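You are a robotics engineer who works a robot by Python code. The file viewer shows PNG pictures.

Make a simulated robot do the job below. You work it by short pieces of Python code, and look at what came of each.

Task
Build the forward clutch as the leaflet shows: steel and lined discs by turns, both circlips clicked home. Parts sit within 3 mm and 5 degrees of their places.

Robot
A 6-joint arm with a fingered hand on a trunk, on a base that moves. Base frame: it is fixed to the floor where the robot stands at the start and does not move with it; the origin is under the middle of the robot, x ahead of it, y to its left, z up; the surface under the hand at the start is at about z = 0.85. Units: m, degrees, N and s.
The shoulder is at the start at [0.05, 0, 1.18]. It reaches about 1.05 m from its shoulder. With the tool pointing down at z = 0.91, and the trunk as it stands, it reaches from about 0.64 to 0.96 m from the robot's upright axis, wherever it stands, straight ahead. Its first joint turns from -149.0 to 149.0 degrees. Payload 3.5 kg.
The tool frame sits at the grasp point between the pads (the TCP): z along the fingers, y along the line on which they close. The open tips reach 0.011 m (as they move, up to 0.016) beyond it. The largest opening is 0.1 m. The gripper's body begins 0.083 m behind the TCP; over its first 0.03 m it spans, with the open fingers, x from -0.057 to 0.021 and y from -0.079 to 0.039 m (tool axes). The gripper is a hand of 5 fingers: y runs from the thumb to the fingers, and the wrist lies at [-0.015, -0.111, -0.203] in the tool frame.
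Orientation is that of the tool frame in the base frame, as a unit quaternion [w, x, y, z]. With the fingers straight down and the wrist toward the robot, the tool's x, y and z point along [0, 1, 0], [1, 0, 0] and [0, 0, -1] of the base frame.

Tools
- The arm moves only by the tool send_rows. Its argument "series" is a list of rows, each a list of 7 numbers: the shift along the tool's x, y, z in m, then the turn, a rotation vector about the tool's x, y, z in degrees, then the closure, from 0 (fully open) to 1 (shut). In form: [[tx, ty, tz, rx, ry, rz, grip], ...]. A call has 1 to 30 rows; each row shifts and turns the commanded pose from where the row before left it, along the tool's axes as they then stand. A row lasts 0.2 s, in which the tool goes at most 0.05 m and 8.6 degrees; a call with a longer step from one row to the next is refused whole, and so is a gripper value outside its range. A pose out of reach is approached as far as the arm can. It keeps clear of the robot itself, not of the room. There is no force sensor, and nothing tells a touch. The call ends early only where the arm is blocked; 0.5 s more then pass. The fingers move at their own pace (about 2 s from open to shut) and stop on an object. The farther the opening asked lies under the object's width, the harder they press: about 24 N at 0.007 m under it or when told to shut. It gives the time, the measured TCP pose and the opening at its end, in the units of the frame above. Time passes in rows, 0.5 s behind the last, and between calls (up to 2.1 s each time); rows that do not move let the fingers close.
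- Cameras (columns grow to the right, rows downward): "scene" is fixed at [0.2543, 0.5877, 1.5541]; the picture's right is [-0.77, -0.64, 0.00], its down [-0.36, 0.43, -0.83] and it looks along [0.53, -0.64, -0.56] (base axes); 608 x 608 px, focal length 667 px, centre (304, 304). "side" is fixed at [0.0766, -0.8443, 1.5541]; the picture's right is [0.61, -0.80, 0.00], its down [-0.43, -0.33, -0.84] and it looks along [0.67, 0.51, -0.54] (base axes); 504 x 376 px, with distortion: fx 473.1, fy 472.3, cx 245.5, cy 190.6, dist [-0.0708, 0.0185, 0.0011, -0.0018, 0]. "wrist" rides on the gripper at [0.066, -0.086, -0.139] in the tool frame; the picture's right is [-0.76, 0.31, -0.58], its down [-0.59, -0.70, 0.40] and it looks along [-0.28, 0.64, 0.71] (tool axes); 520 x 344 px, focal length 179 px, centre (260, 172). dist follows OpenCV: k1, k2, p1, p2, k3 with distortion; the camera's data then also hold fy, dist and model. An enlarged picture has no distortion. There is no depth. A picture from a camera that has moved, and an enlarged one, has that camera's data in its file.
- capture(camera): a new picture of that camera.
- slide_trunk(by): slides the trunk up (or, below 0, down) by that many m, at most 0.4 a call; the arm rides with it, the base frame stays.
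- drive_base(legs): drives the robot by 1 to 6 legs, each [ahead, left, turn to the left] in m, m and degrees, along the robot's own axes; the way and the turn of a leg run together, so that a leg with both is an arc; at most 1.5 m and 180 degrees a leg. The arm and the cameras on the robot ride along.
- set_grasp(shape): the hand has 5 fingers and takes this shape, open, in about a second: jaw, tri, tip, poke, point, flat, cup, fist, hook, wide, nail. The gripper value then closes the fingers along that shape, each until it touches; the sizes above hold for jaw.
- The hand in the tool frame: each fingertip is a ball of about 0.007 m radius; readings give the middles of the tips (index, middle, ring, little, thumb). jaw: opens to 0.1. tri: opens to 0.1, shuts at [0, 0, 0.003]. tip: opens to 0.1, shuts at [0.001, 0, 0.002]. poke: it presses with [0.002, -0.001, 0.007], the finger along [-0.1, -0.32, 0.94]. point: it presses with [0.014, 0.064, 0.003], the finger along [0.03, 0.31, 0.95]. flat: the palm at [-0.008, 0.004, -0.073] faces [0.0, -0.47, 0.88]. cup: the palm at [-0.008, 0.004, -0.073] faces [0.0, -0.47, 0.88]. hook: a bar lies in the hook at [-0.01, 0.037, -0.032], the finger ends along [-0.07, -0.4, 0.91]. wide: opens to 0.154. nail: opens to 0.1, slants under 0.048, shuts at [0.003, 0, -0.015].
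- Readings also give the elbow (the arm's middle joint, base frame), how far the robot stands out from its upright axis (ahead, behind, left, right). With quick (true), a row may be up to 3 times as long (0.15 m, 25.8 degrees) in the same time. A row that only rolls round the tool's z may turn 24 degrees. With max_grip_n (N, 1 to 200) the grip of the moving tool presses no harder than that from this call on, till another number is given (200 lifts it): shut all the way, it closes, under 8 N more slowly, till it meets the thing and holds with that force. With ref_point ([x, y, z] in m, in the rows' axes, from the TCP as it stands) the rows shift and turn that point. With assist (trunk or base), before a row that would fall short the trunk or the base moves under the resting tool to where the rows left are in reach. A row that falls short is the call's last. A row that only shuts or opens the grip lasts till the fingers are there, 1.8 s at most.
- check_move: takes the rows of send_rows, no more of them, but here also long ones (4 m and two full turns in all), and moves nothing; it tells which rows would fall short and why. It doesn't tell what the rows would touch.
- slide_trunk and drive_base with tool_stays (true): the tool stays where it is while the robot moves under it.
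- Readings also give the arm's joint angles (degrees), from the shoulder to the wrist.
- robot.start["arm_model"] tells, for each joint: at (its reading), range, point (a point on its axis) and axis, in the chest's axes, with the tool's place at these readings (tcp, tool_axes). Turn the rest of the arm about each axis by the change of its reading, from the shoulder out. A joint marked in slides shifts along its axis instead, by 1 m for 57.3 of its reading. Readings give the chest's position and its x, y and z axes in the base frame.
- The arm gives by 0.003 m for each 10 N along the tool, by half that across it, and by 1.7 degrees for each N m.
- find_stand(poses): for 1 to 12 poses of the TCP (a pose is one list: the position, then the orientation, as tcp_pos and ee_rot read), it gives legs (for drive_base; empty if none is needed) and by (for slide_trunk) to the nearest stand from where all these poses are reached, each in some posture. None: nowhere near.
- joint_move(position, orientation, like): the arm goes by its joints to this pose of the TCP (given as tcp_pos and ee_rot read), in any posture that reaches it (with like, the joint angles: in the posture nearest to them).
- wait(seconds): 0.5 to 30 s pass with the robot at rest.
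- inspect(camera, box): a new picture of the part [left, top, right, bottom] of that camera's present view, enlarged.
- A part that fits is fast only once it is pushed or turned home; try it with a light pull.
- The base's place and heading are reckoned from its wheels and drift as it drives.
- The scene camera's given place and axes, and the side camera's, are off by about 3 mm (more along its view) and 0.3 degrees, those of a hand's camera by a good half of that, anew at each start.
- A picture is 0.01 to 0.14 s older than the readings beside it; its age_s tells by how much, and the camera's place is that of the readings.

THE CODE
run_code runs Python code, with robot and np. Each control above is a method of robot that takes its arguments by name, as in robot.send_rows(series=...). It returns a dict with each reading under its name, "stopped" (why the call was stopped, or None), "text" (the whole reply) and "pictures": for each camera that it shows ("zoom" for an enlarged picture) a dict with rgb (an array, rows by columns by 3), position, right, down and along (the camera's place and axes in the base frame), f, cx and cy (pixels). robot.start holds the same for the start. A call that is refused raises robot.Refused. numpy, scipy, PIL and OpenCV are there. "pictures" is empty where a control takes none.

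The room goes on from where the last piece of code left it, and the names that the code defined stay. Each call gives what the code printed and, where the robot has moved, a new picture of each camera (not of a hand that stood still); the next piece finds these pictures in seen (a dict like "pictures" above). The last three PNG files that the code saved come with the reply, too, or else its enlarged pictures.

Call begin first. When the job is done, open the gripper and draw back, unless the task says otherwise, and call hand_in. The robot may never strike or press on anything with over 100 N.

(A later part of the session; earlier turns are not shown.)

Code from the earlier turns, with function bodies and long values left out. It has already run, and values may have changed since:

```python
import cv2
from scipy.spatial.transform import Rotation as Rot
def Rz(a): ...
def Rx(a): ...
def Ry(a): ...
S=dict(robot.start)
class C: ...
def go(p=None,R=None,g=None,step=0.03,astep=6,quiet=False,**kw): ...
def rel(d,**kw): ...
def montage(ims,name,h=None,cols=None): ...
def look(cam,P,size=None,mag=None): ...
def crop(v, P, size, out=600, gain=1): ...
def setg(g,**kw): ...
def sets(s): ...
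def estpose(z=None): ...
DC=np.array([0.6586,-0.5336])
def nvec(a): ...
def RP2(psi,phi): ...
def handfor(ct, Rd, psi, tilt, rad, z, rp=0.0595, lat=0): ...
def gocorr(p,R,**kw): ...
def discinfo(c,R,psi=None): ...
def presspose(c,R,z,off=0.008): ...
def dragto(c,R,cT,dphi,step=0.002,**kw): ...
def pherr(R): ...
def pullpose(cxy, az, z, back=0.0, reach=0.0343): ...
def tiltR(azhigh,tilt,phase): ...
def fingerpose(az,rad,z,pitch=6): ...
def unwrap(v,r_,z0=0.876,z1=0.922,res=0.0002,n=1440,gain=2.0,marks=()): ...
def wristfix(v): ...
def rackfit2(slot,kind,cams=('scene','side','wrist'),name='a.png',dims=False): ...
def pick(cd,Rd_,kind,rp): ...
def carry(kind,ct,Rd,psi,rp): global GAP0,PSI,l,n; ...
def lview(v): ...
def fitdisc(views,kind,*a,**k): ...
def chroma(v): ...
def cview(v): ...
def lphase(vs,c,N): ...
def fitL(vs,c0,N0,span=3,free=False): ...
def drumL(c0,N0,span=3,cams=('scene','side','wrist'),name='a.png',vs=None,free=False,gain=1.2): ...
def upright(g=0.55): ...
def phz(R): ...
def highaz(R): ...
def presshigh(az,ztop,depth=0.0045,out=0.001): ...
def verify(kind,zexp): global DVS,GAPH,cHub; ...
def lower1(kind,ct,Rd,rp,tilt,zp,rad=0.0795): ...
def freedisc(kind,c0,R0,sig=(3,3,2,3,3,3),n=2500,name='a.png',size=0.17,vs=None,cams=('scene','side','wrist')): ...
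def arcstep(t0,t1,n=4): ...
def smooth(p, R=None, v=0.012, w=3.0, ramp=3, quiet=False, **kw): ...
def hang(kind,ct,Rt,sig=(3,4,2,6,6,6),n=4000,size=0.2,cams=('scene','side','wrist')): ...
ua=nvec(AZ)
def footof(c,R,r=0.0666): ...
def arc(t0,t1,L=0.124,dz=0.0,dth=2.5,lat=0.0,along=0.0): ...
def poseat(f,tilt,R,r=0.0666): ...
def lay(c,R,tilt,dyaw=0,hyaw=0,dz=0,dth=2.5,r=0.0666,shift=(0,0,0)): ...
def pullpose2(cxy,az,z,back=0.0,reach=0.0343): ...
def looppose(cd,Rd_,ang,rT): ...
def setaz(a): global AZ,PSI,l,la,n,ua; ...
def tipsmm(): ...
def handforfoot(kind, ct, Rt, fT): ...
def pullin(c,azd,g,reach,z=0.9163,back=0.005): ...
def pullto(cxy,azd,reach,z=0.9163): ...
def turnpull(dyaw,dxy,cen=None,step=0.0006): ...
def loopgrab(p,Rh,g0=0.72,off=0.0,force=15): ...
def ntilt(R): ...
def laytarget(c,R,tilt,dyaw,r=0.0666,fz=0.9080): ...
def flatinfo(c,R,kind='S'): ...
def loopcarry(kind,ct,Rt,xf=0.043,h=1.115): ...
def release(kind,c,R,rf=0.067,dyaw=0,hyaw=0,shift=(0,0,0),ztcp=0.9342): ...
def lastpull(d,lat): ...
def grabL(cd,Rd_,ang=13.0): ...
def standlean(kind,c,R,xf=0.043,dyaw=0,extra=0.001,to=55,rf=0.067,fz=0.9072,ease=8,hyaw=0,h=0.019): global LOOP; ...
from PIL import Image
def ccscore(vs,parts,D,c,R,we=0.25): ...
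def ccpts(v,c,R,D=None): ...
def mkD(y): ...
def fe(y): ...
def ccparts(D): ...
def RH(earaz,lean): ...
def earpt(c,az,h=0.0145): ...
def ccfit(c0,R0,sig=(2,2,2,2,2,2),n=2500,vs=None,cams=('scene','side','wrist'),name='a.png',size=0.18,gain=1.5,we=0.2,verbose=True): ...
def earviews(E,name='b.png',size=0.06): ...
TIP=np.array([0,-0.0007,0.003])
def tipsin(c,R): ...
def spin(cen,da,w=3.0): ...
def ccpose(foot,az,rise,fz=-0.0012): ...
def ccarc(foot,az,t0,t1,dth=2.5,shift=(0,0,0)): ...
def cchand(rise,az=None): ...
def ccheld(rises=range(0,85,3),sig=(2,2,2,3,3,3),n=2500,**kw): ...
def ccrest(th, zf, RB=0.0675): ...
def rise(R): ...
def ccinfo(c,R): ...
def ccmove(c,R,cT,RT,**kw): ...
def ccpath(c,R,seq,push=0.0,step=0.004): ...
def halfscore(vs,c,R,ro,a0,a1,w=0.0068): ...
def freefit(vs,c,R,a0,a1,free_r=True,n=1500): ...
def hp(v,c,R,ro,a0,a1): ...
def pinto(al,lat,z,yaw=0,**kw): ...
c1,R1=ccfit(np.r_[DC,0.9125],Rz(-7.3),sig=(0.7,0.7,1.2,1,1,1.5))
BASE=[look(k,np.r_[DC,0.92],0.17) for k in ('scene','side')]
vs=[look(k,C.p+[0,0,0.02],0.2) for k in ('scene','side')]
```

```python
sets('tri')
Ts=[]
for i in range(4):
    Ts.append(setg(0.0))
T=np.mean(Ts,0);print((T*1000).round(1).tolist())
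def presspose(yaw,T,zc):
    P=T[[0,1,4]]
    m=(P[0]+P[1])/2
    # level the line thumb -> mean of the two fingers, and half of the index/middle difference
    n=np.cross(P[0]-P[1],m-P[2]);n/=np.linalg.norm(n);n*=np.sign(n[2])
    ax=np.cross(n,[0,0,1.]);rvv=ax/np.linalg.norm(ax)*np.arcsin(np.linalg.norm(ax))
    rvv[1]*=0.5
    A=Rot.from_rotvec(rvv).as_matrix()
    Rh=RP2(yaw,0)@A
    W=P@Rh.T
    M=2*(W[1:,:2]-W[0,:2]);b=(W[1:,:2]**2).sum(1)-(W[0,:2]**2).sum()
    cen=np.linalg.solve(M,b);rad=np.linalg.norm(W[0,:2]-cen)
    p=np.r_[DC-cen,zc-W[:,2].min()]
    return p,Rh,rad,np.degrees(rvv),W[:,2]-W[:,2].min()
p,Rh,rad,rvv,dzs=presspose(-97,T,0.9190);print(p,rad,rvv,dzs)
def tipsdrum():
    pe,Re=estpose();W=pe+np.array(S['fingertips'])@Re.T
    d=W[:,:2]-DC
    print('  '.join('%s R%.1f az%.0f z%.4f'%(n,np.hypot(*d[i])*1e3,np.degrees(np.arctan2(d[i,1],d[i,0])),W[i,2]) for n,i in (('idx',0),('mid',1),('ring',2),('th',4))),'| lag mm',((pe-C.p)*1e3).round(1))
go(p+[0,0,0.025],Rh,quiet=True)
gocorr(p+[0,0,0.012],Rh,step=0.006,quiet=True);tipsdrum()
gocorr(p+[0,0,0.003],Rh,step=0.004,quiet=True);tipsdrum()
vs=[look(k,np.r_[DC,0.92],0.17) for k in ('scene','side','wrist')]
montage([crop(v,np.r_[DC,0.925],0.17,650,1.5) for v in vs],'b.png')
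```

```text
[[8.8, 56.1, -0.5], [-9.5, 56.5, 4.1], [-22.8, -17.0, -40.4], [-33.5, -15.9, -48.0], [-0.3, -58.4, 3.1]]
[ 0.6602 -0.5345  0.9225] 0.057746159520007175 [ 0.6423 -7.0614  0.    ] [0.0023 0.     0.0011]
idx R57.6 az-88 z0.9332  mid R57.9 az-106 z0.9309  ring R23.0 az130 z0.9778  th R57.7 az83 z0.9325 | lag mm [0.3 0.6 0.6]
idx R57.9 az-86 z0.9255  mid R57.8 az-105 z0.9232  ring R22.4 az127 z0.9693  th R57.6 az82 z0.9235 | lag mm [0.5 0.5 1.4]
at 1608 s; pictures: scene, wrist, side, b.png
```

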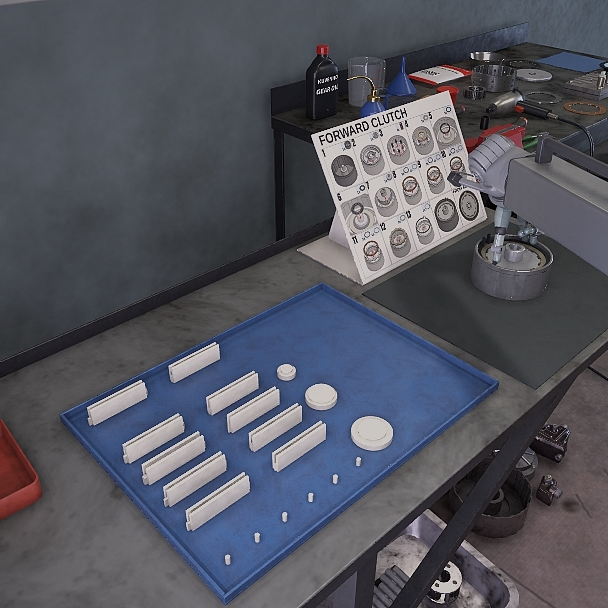

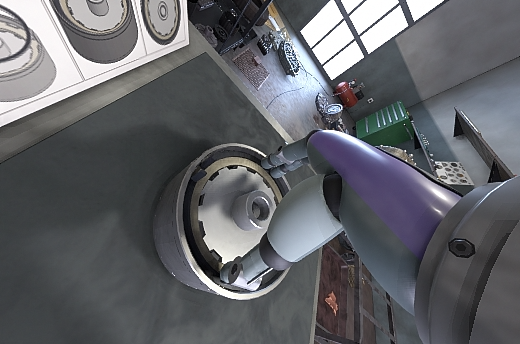

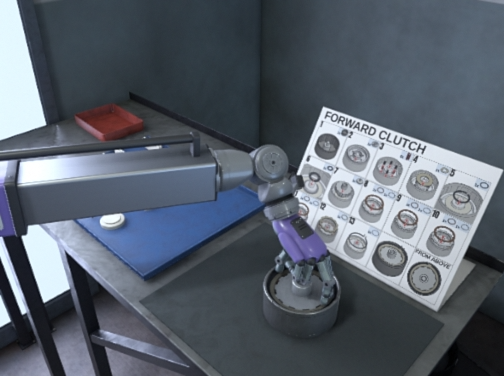

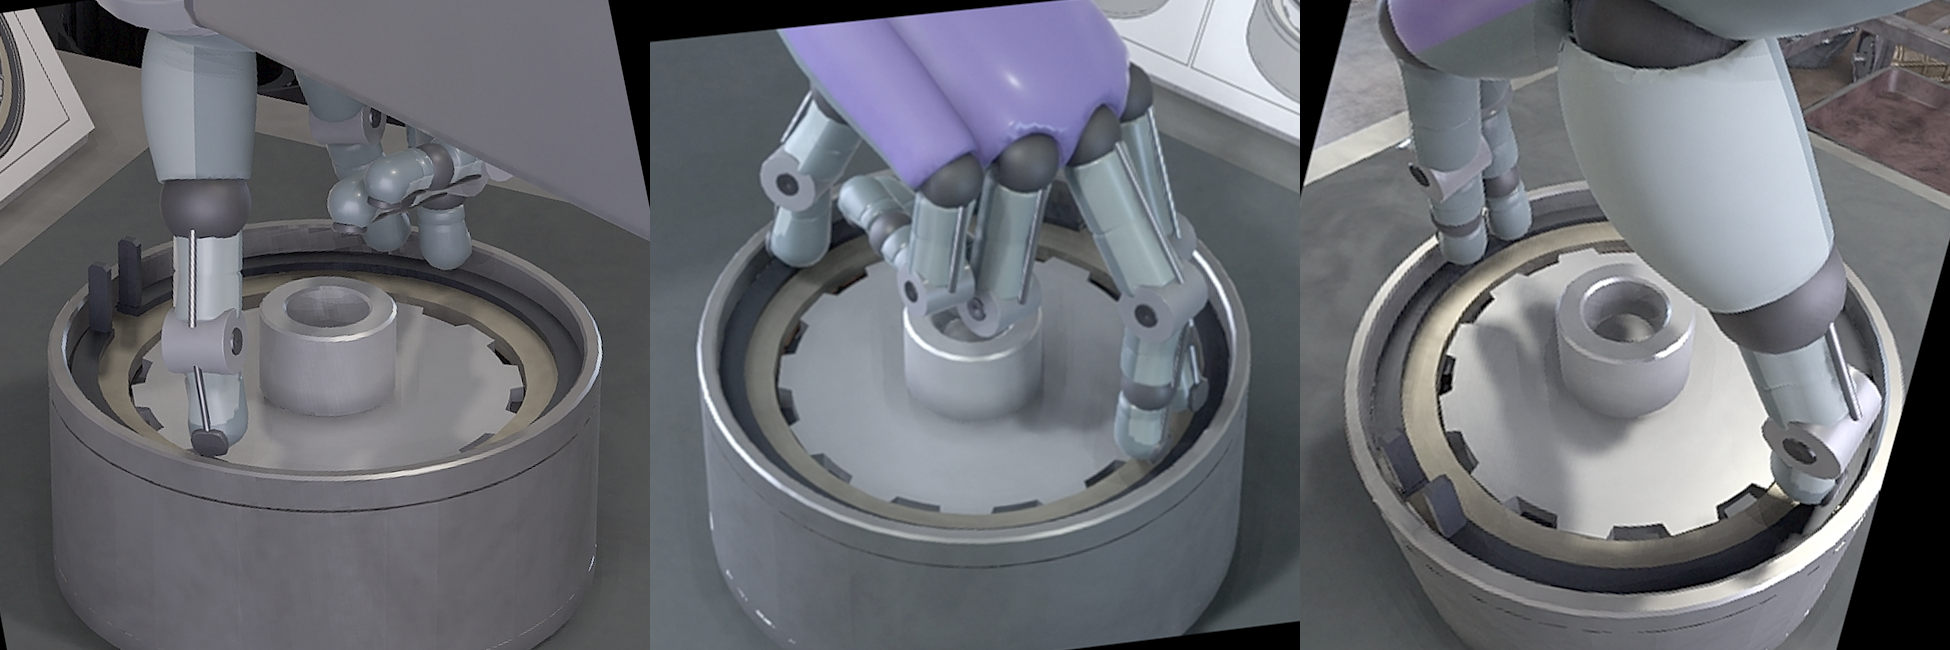

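```python
rel(nvec(-97)*0.001+[0,0,-0.003],step=0.0015,quiet=True);tipsdrum()
for k in range(3):
    rel([0,0,-0.003],step=0.001,quiet=True);tipsdrum()
vs=[look(k,np.r_[DC,0.92],0.17) for k in ('scene','side','wrist')]
montage([crop(v,np.r_[DC,0.925],0.17,650,1.5) for v in vs],'b.png')
```

```text
idx R58.8 az-87 z0.9223  mid R58.7 az-105 z0.9200  ring R21.8 az129 z0.9662  th R56.7 az82 z0.9204 | lag mm [0.5 0.6 1.2]
idx R58.2 az-87 z0.9196  mid R58.2 az-105 z0.9173  ring R22.2 az129 z0.9636  th R57.3 az82 z0.9179 | lag mm [0.4 1.1 1.6]
idx R58.0 az-86 z0.9188  mid R58.5 az-104 z0.9163  ring R22.4 az128 z0.9627  th R58.1 az81 z0.9175 | lag mm [0.6 1.4 3.7]
idx R59.0 az-87 z0.9174  mid R59.5 az-105 z0.9160  ring R22.0 az131 z0.9613  th R56.9 az81 z0.9162 | lag mm [-0.   0.3  5.4]
at 1612 s; pictures: scene, wrist, side, b.png
```

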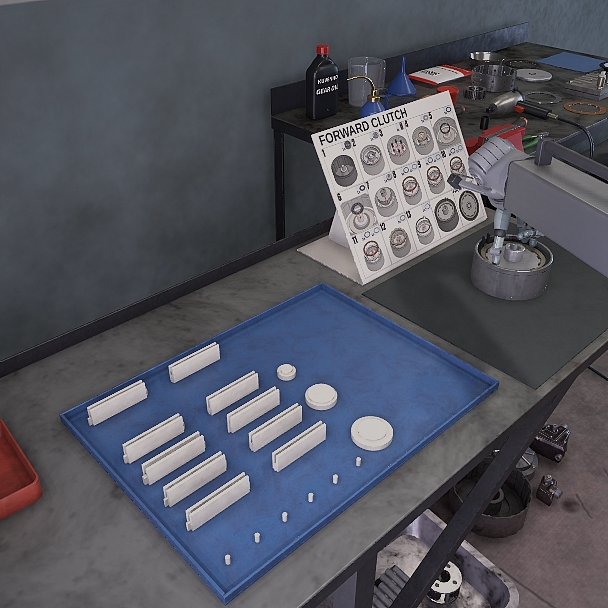

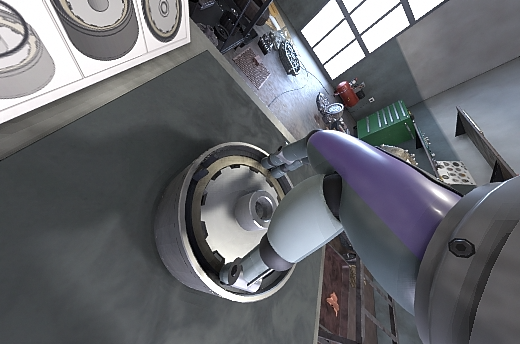

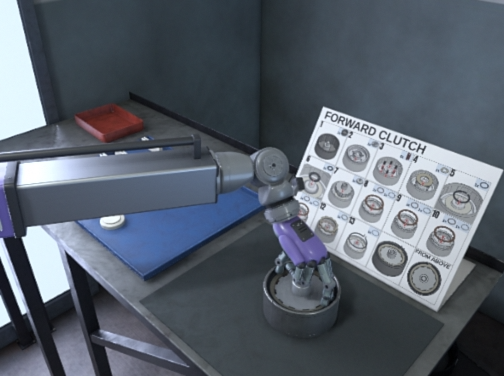

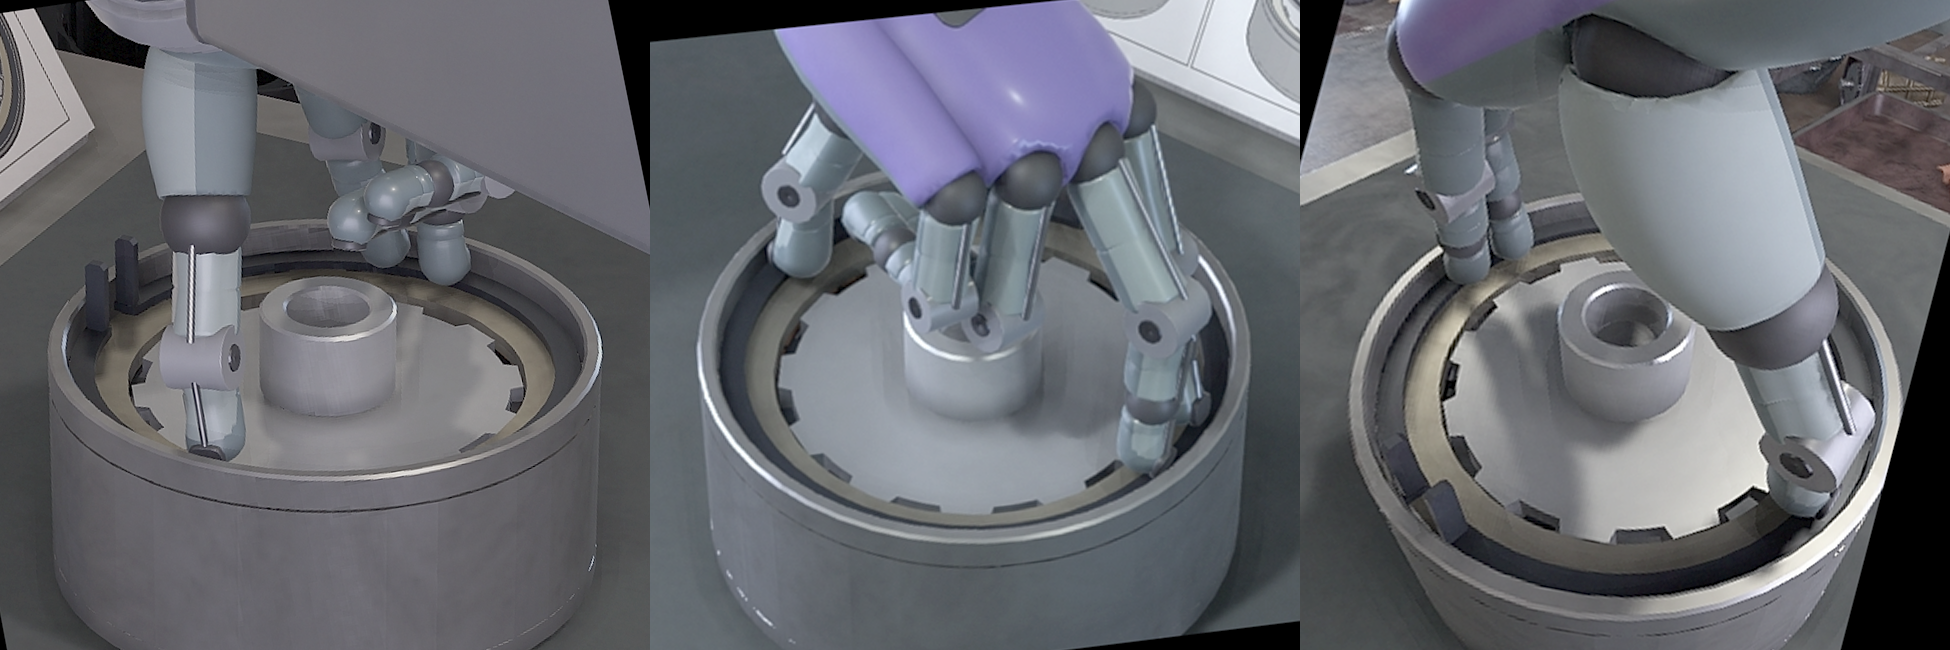

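```python
for k in range(3):
    rel([0,0,-0.003],step=0.001,quiet=True);tipsdrum()
vs=[look(k,np.r_[DC,0.92],0.17) for k in ('scene','side','wrist')]
montage([crop(v,np.r_[DC,0.925],0.17,650,1.5) for v in vs],'b.png')
rel([0,0,0.02],step=0.003,quiet=True);tipsdrum()
rel([0,0,0.06],step=0.01,quiet=True)
c1,R1=ccfit(np.r_[DC,0.9115],Rz(-6.8),sig=(0.7,0.7,1.2,1,1,1.5))
NOW=[look(k,np.r_[DC,0.92],0.17) for k in ('scene','side')]
E=np.r_[DC,0.92]+ua*0.055
montage([crop(v,E,0.06,450,1.5) for v in BASE]+[crop(v,E,0.06,450,1.5) for v in NOW],'c.png')
```

```text
idx R58.7 az-87 z0.9164  mid R59.2 az-105 z0.9150  ring R22.3 az131 z0.9603  th R57.2 az82 z0.9153 | lag mm [-0.1  0.7  7.4]
idx R58.0 az-87 z0.9155  mid R58.3 az-105 z0.9143  ring R22.4 az129 z0.9597  th R56.9 az82 z0.9148 | lag mm [0.4 1.3 9.7]
idx R58.2 az-87 z0.9146  mid R58.8 az-103 z0.9130  ring R22.5 az129 z0.9585  th R58.1 az81 z0.9131 | lag mm [ 0.3  1.2 11.6]
idx R58.6 az-87 z0.9243  mid R58.9 az-104 z0.9219  ring R22.0 az129 z0.9681  th R55.7 az81 z0.9223 | lag mm [0.3 0.8 1.2]
cc [ 0.6587 -0.5334  0.912 ] ear az -6.4 rise -0.2 roll 0.2 x [0.1 0.2 0.5 0.2 0.2 0.4] score [0.247 0.246 0.245] off drum [0.1 0.2]
at 1618 s; pictures: scene, wrist, side, b.png, a.png, c.png
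```

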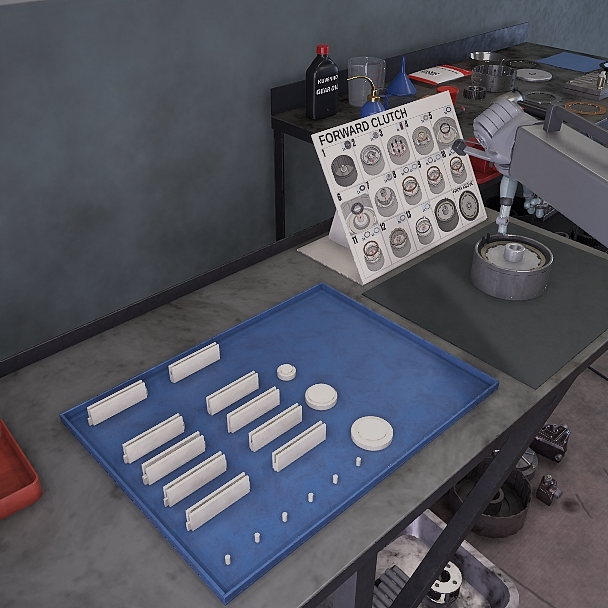

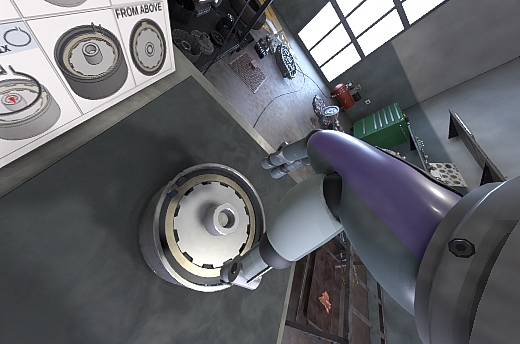

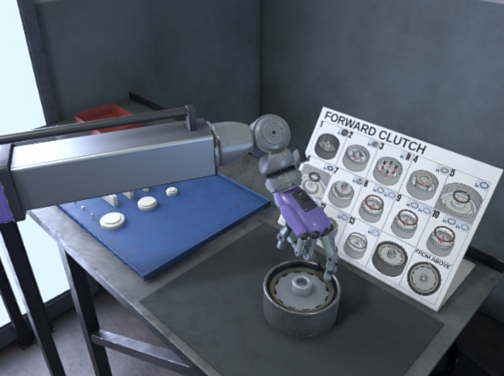

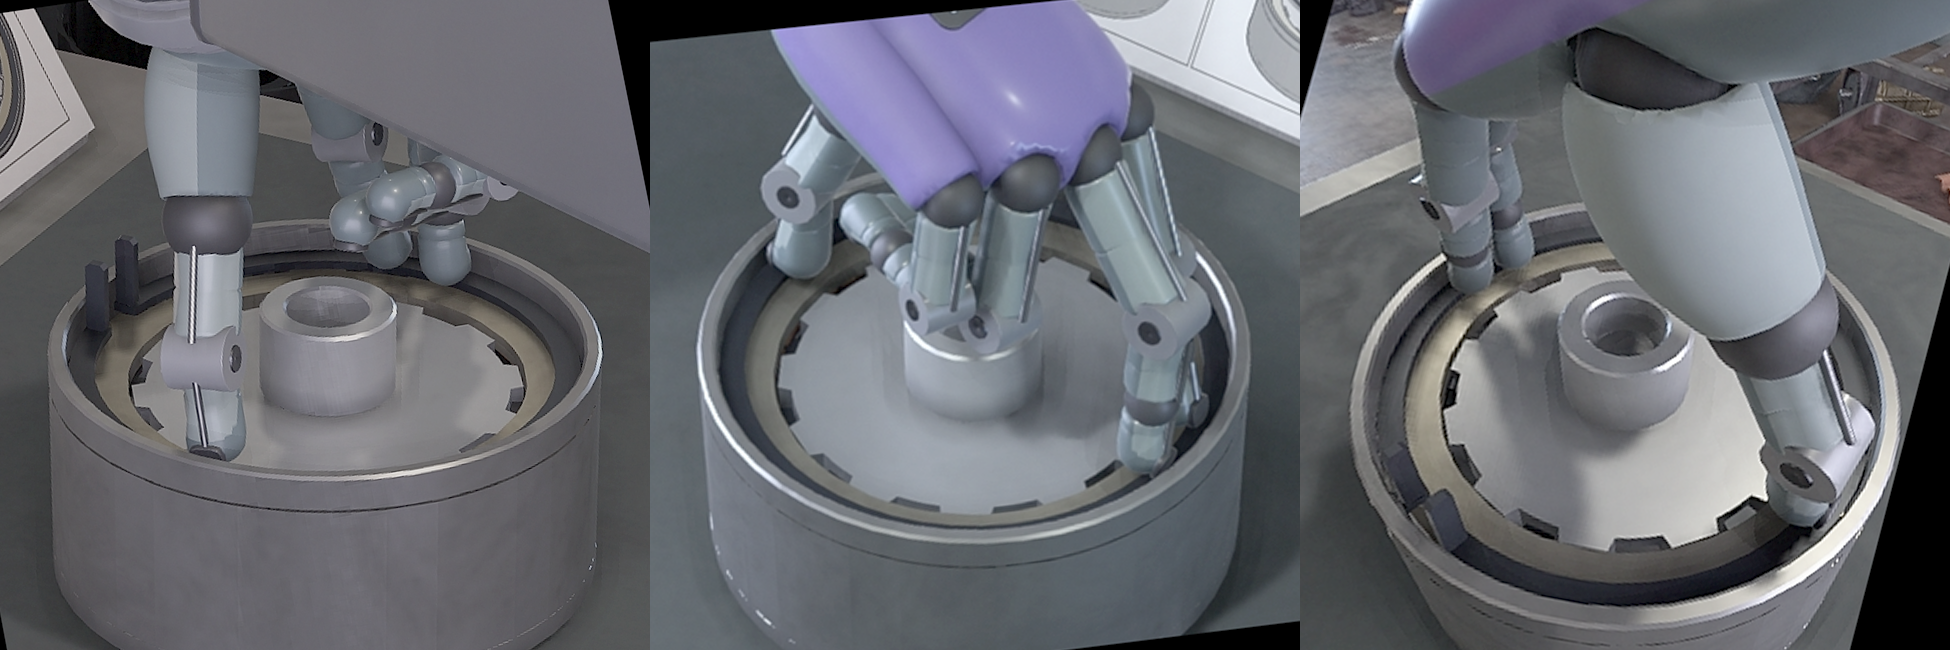

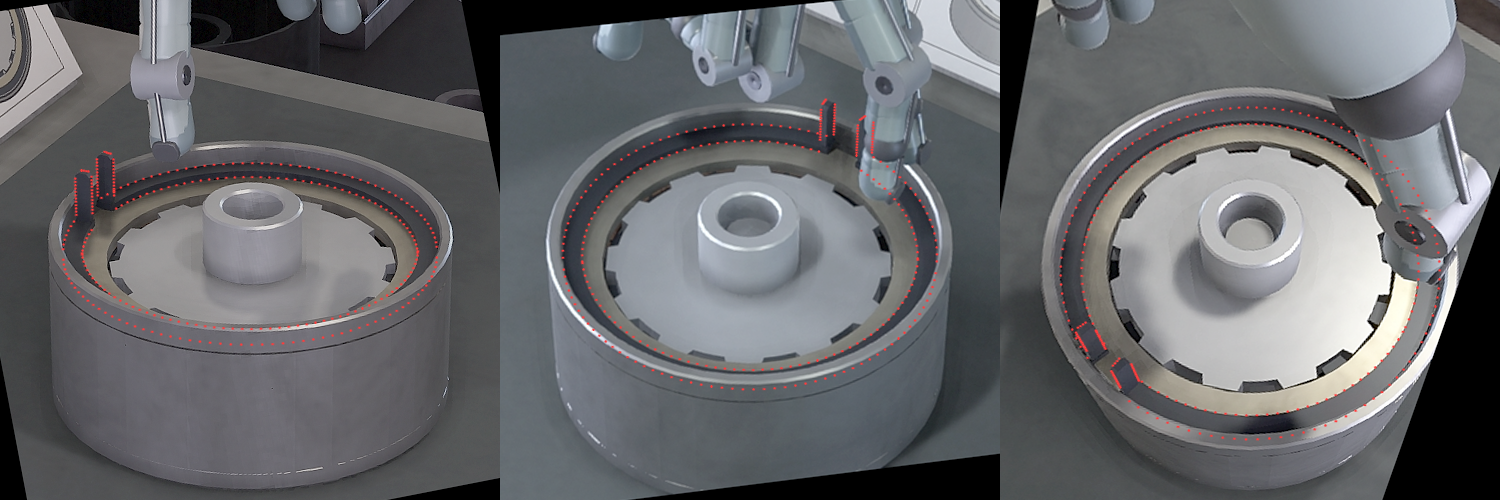

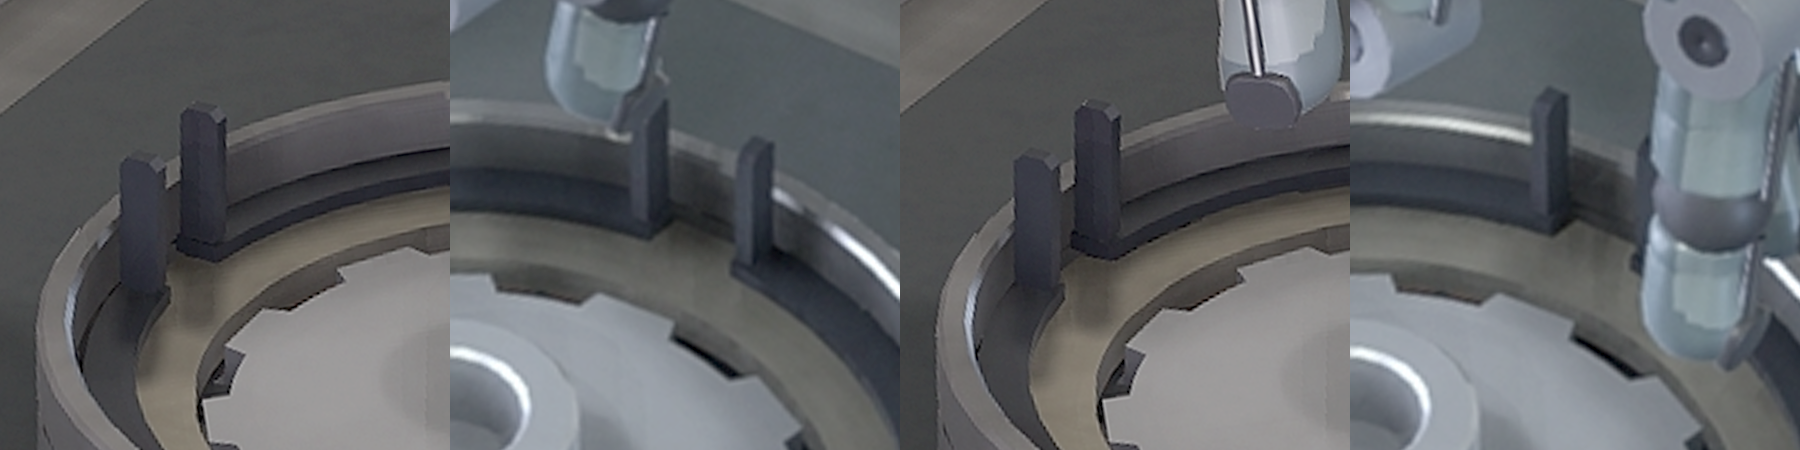

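```python
c,R=np.r_[DC,0.912],Rz(-6.4)
go(np.r_[DC,1.0]+ua*0.03,RP2(-96.4,0),quiet=True)
sets('tip');setg(0.64)
Rh=R@RP2(-90,0)
p=c+R@[0.063,0,0.0175]-Rh@TIP
go(p+[0,0,0.03],Rh,quiet=True)
gocorr(p+[0,0,0.012],Rh,step=0.005,quiet=True)
gocorr(p,Rh,step=0.004,quiet=True)
tipsin(c,R)
setg(0.75,max_grip_n=6); setg(0.9); robot.wait(seconds=1.0); setg(0.9)
tipsin(c,R)
E=np.r_[DC,0.92]+ua*0.055
V0=[look(k,E,0.08) for k in ('scene','side','wrist')]
montage([crop(v,E,0.07,500,1.5) for v in V0],'b.png')
```

```text
tips in ring frame [[63.7, -26.1, 16.0], [63.8, 25.5, 18.2]] gap 0.0364
tips in ring frame [[64.5, -15.1, 17.0], [63.0, 14.5, 18.1]] gap 0.0214
at 1630 s; pictures: scene, wrist, side, b.png
```

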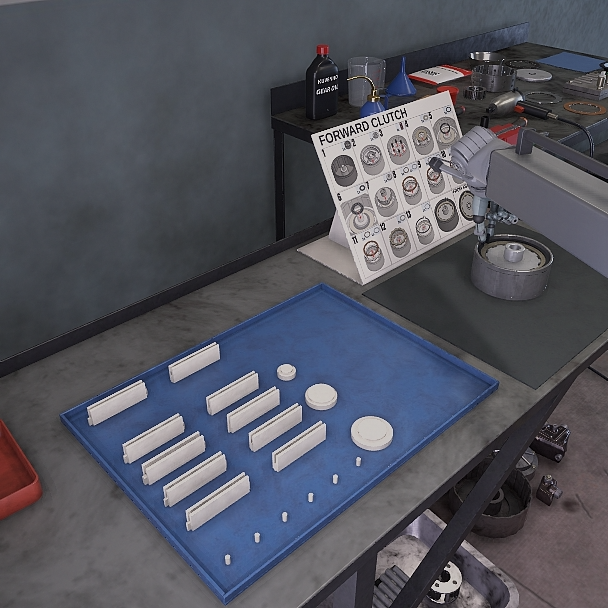

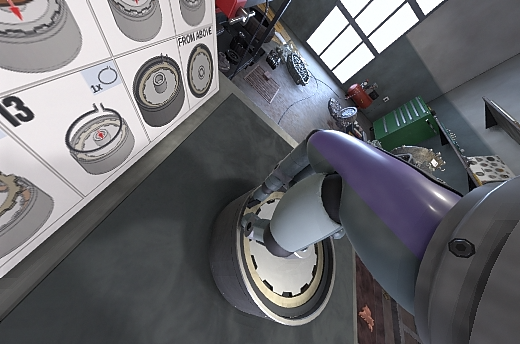

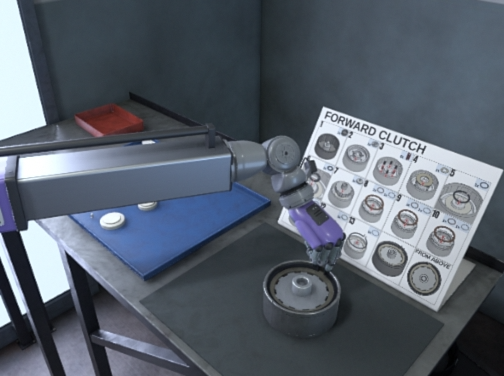

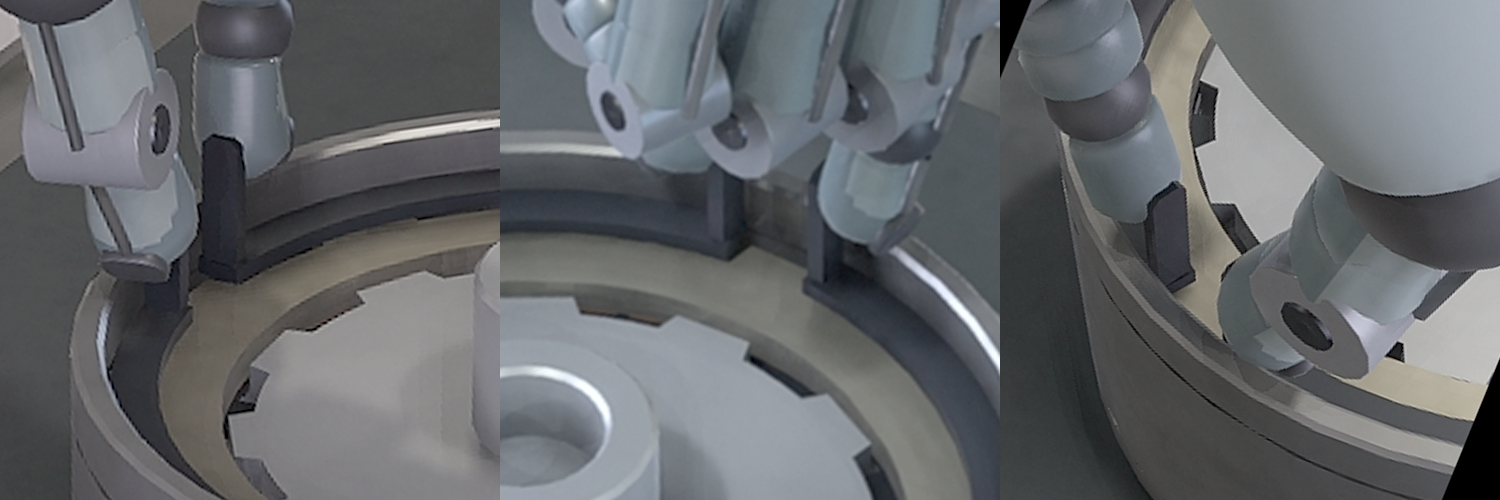

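```python
pe0,_=estpose()
rel([0,0,0.0025],step=0.0008,quiet=True)
pe1,_=estpose();print((pe1-pe0)*1e3);tipsin(c,R)
V1=[look(k,E,0.08) for k in ('scene','side','wrist')]
A0=[crop(v,E,0.07,500,1.5) for v in V0];A1=[crop(v,E,0.07,500,1.5) for v in V1]
def ana(a,b):
    ga=cv2.cvtColor(a['rgb'],cv2.COLOR_RGB2GRAY);gb=cv2.cvtColor(b['rgb'],cv2.COLOR_RGB2GRAY)
    return np.dstack([ga,gb,gb])
montage(A1+[ana(a,b) for a,b in zip(A0,A1)],'b.png',cols=3)
```

```text
[0.6579 0.3109 1.7311]
tips in ring frame [[65.1, -14.7, 18.7], [63.7, 14.9, 19.8]] gap 0.021
at 1631 s; pictures: scene, wrist, side, b.png
```

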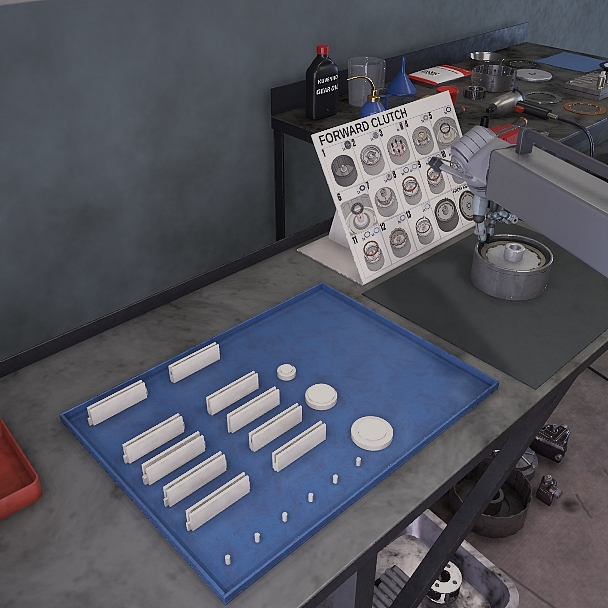

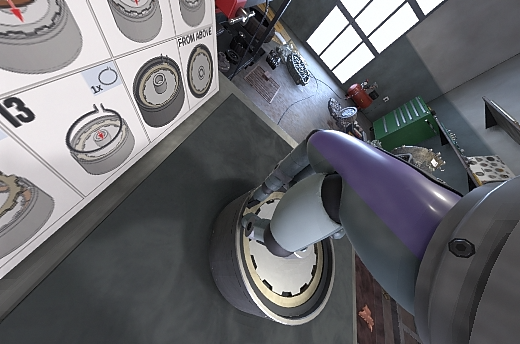

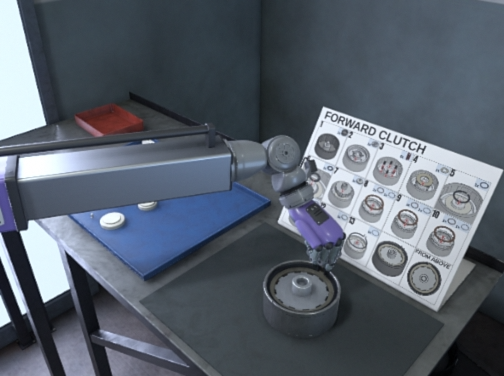

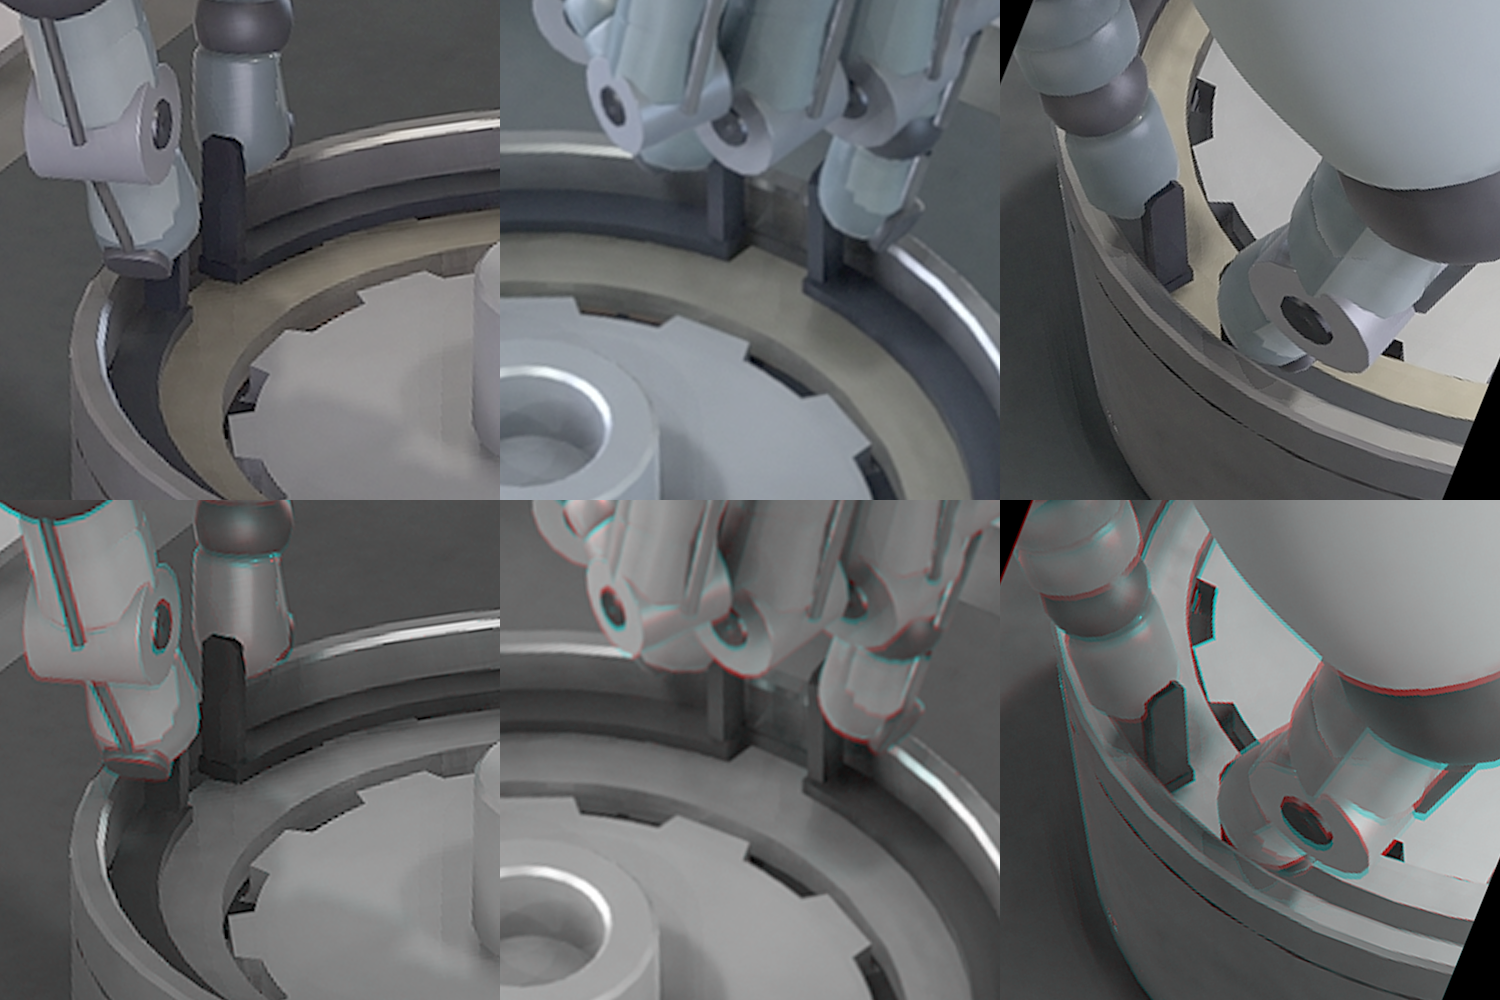

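```python
rel([0,0,0.002],step=0.0008,quiet=True)
pe1,_=estpose();print((pe1-pe0)*1e3);tipsin(c,R)
V1=[look(k,E,0.08) for k in ('scene','side','wrist')]
A1=[crop(v,E,0.07,500,1.5) for v in V1]
montage(A1+[ana(a,b) for a,b in zip(A0,A1)],'b.png',cols=3)
rel([0,0,-0.002],step=0.001,quiet=True)
setg(0.70);setg(0.62,max_grip_n=200)
smooth(C.p+[0,0,0.06],v=0.008,quiet=True)
c1,R1=ccfit(np.r_[DC,0.912],Rz(-6.4),sig=(0.7,0.7,1.2,1,1,1.5))
```

```text
[0.8444 0.1118 2.1525]
tips in ring frame [[65.3, -14.9, 19.2], [63.9, 14.7, 20.3]] gap 0.0206
cc [ 0.659  -0.5337  0.9115] ear az -6.6 rise -0.1 roll -0.2 x [ 0.4 -0.  -0.5 -0.2  0.2 -0.2] score [0.246 0.246 0.245] off drum [ 0.4 -0.1]
at 1637 s; pictures: scene, wrist, side, b.png, a.png
```

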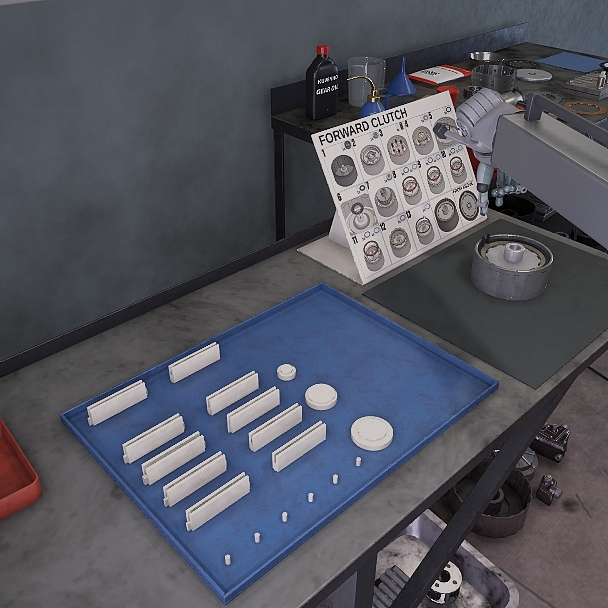

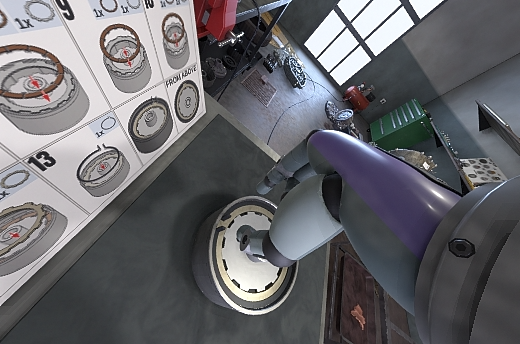

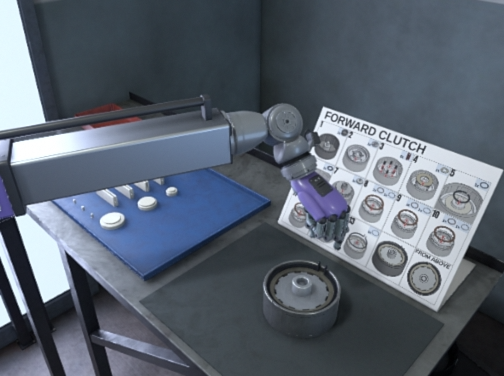

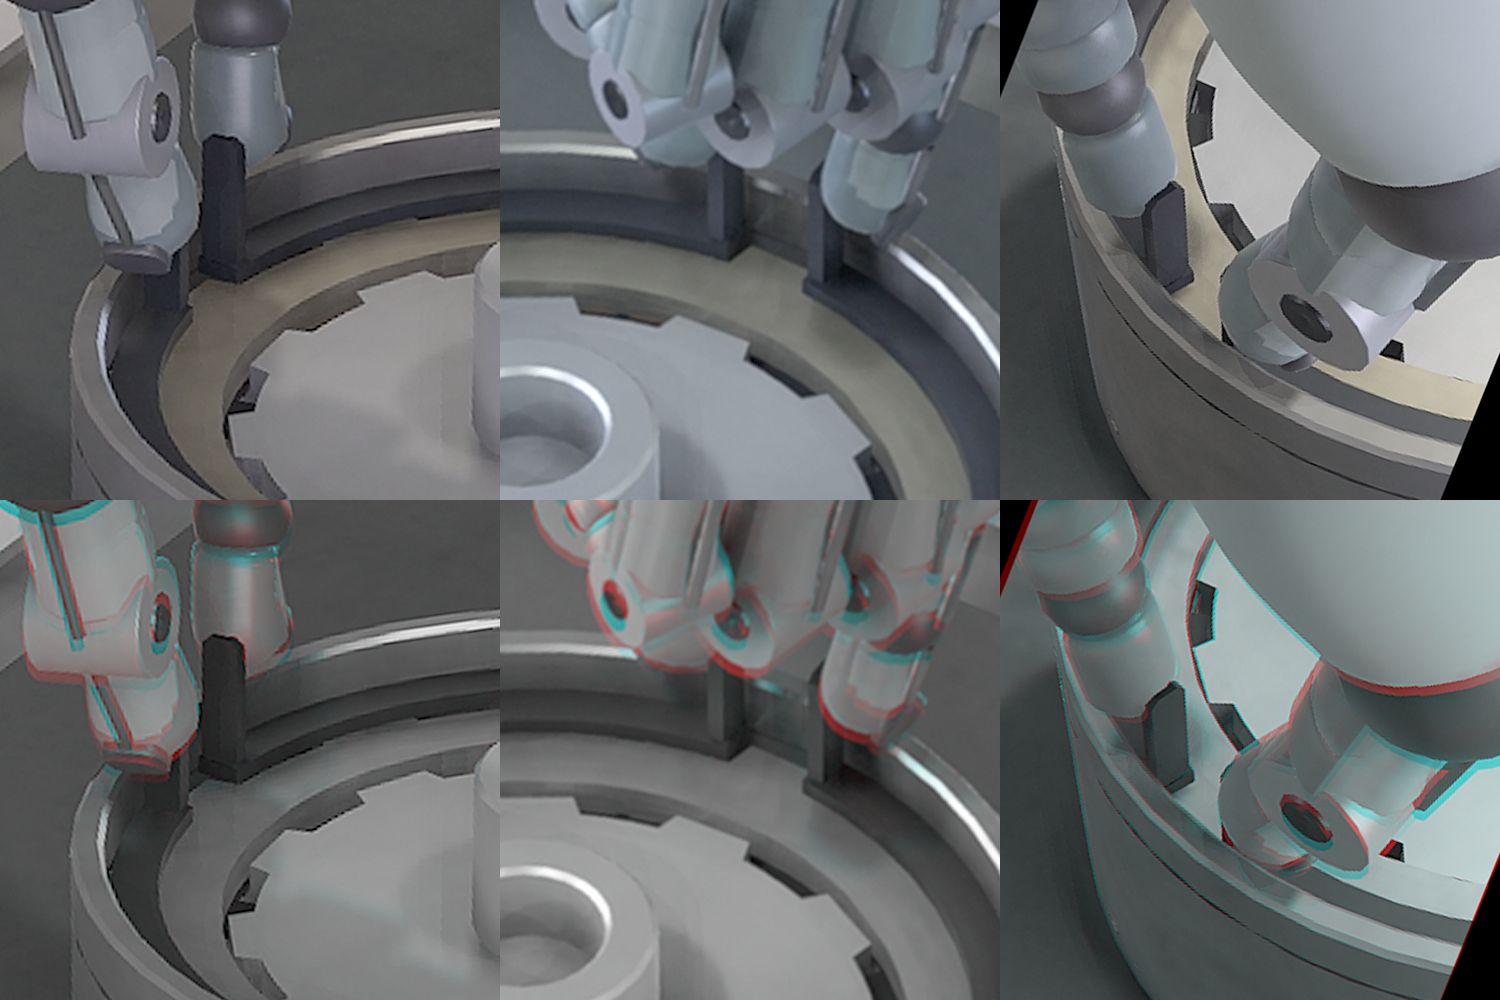

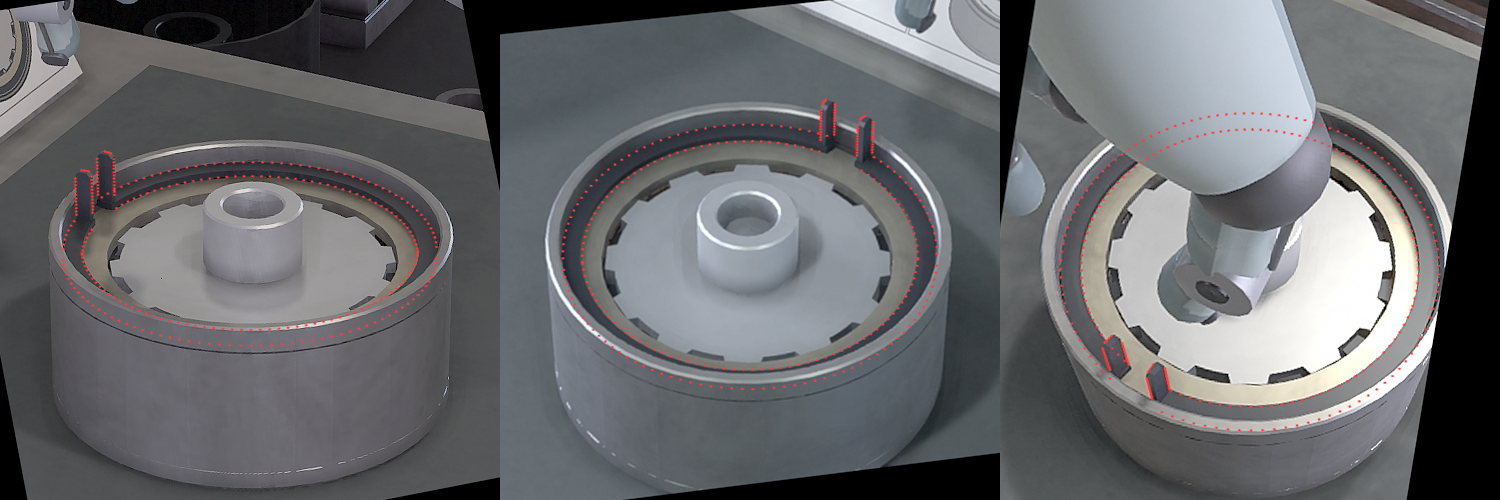

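```python
go(np.r_[DC,1.06]+[-0.01,0.02,0],quiet=True)
sets('jaw');setg(0.0)
vw=look('wrist',np.r_[DC,0.91],0.18)
print(robot.check_move(series=[[0,0,0,0,0,0,0]])['text'][:100])
smooth(np.array([0.62,-0.36,1.12]),RP2(-70,0),v=0.015,w=3,quiet=True)
robot.wait(seconds=2)
vs=[look(k,np.r_[DC,0.9],0.19) for k in ('scene','side')]
montage([crop(v,np.r_[DC,0.9],0.18,600,1.5) for v in vs+[vw]],'a.png')
z=robot.inspect(camera='side',box=[275,100,500,320])['pictures']['zoom'];Image.fromarray(z['rgb']).resize((1125,1100),Image.BICUBIC).save('b.png')
z=robot.inspect(camera='scene',box=[305,85,495,290])['pictures']['zoom'];Image.fromarray(z['rgb']).resize((1140,1230),Image.BICUBIC).save('c.png')
print(S['tcp_pos'],S['finger_gap'])
```

```text
every row is in reach
fingertips at the last pose, as now bent (base frame): [[0.649, -0.568, 1.061]
[0.6214, -0.36, 1.1212] 0.0987
at 1645 s; pictures: scene, wrist, side, a.png, b.png, c.png
```

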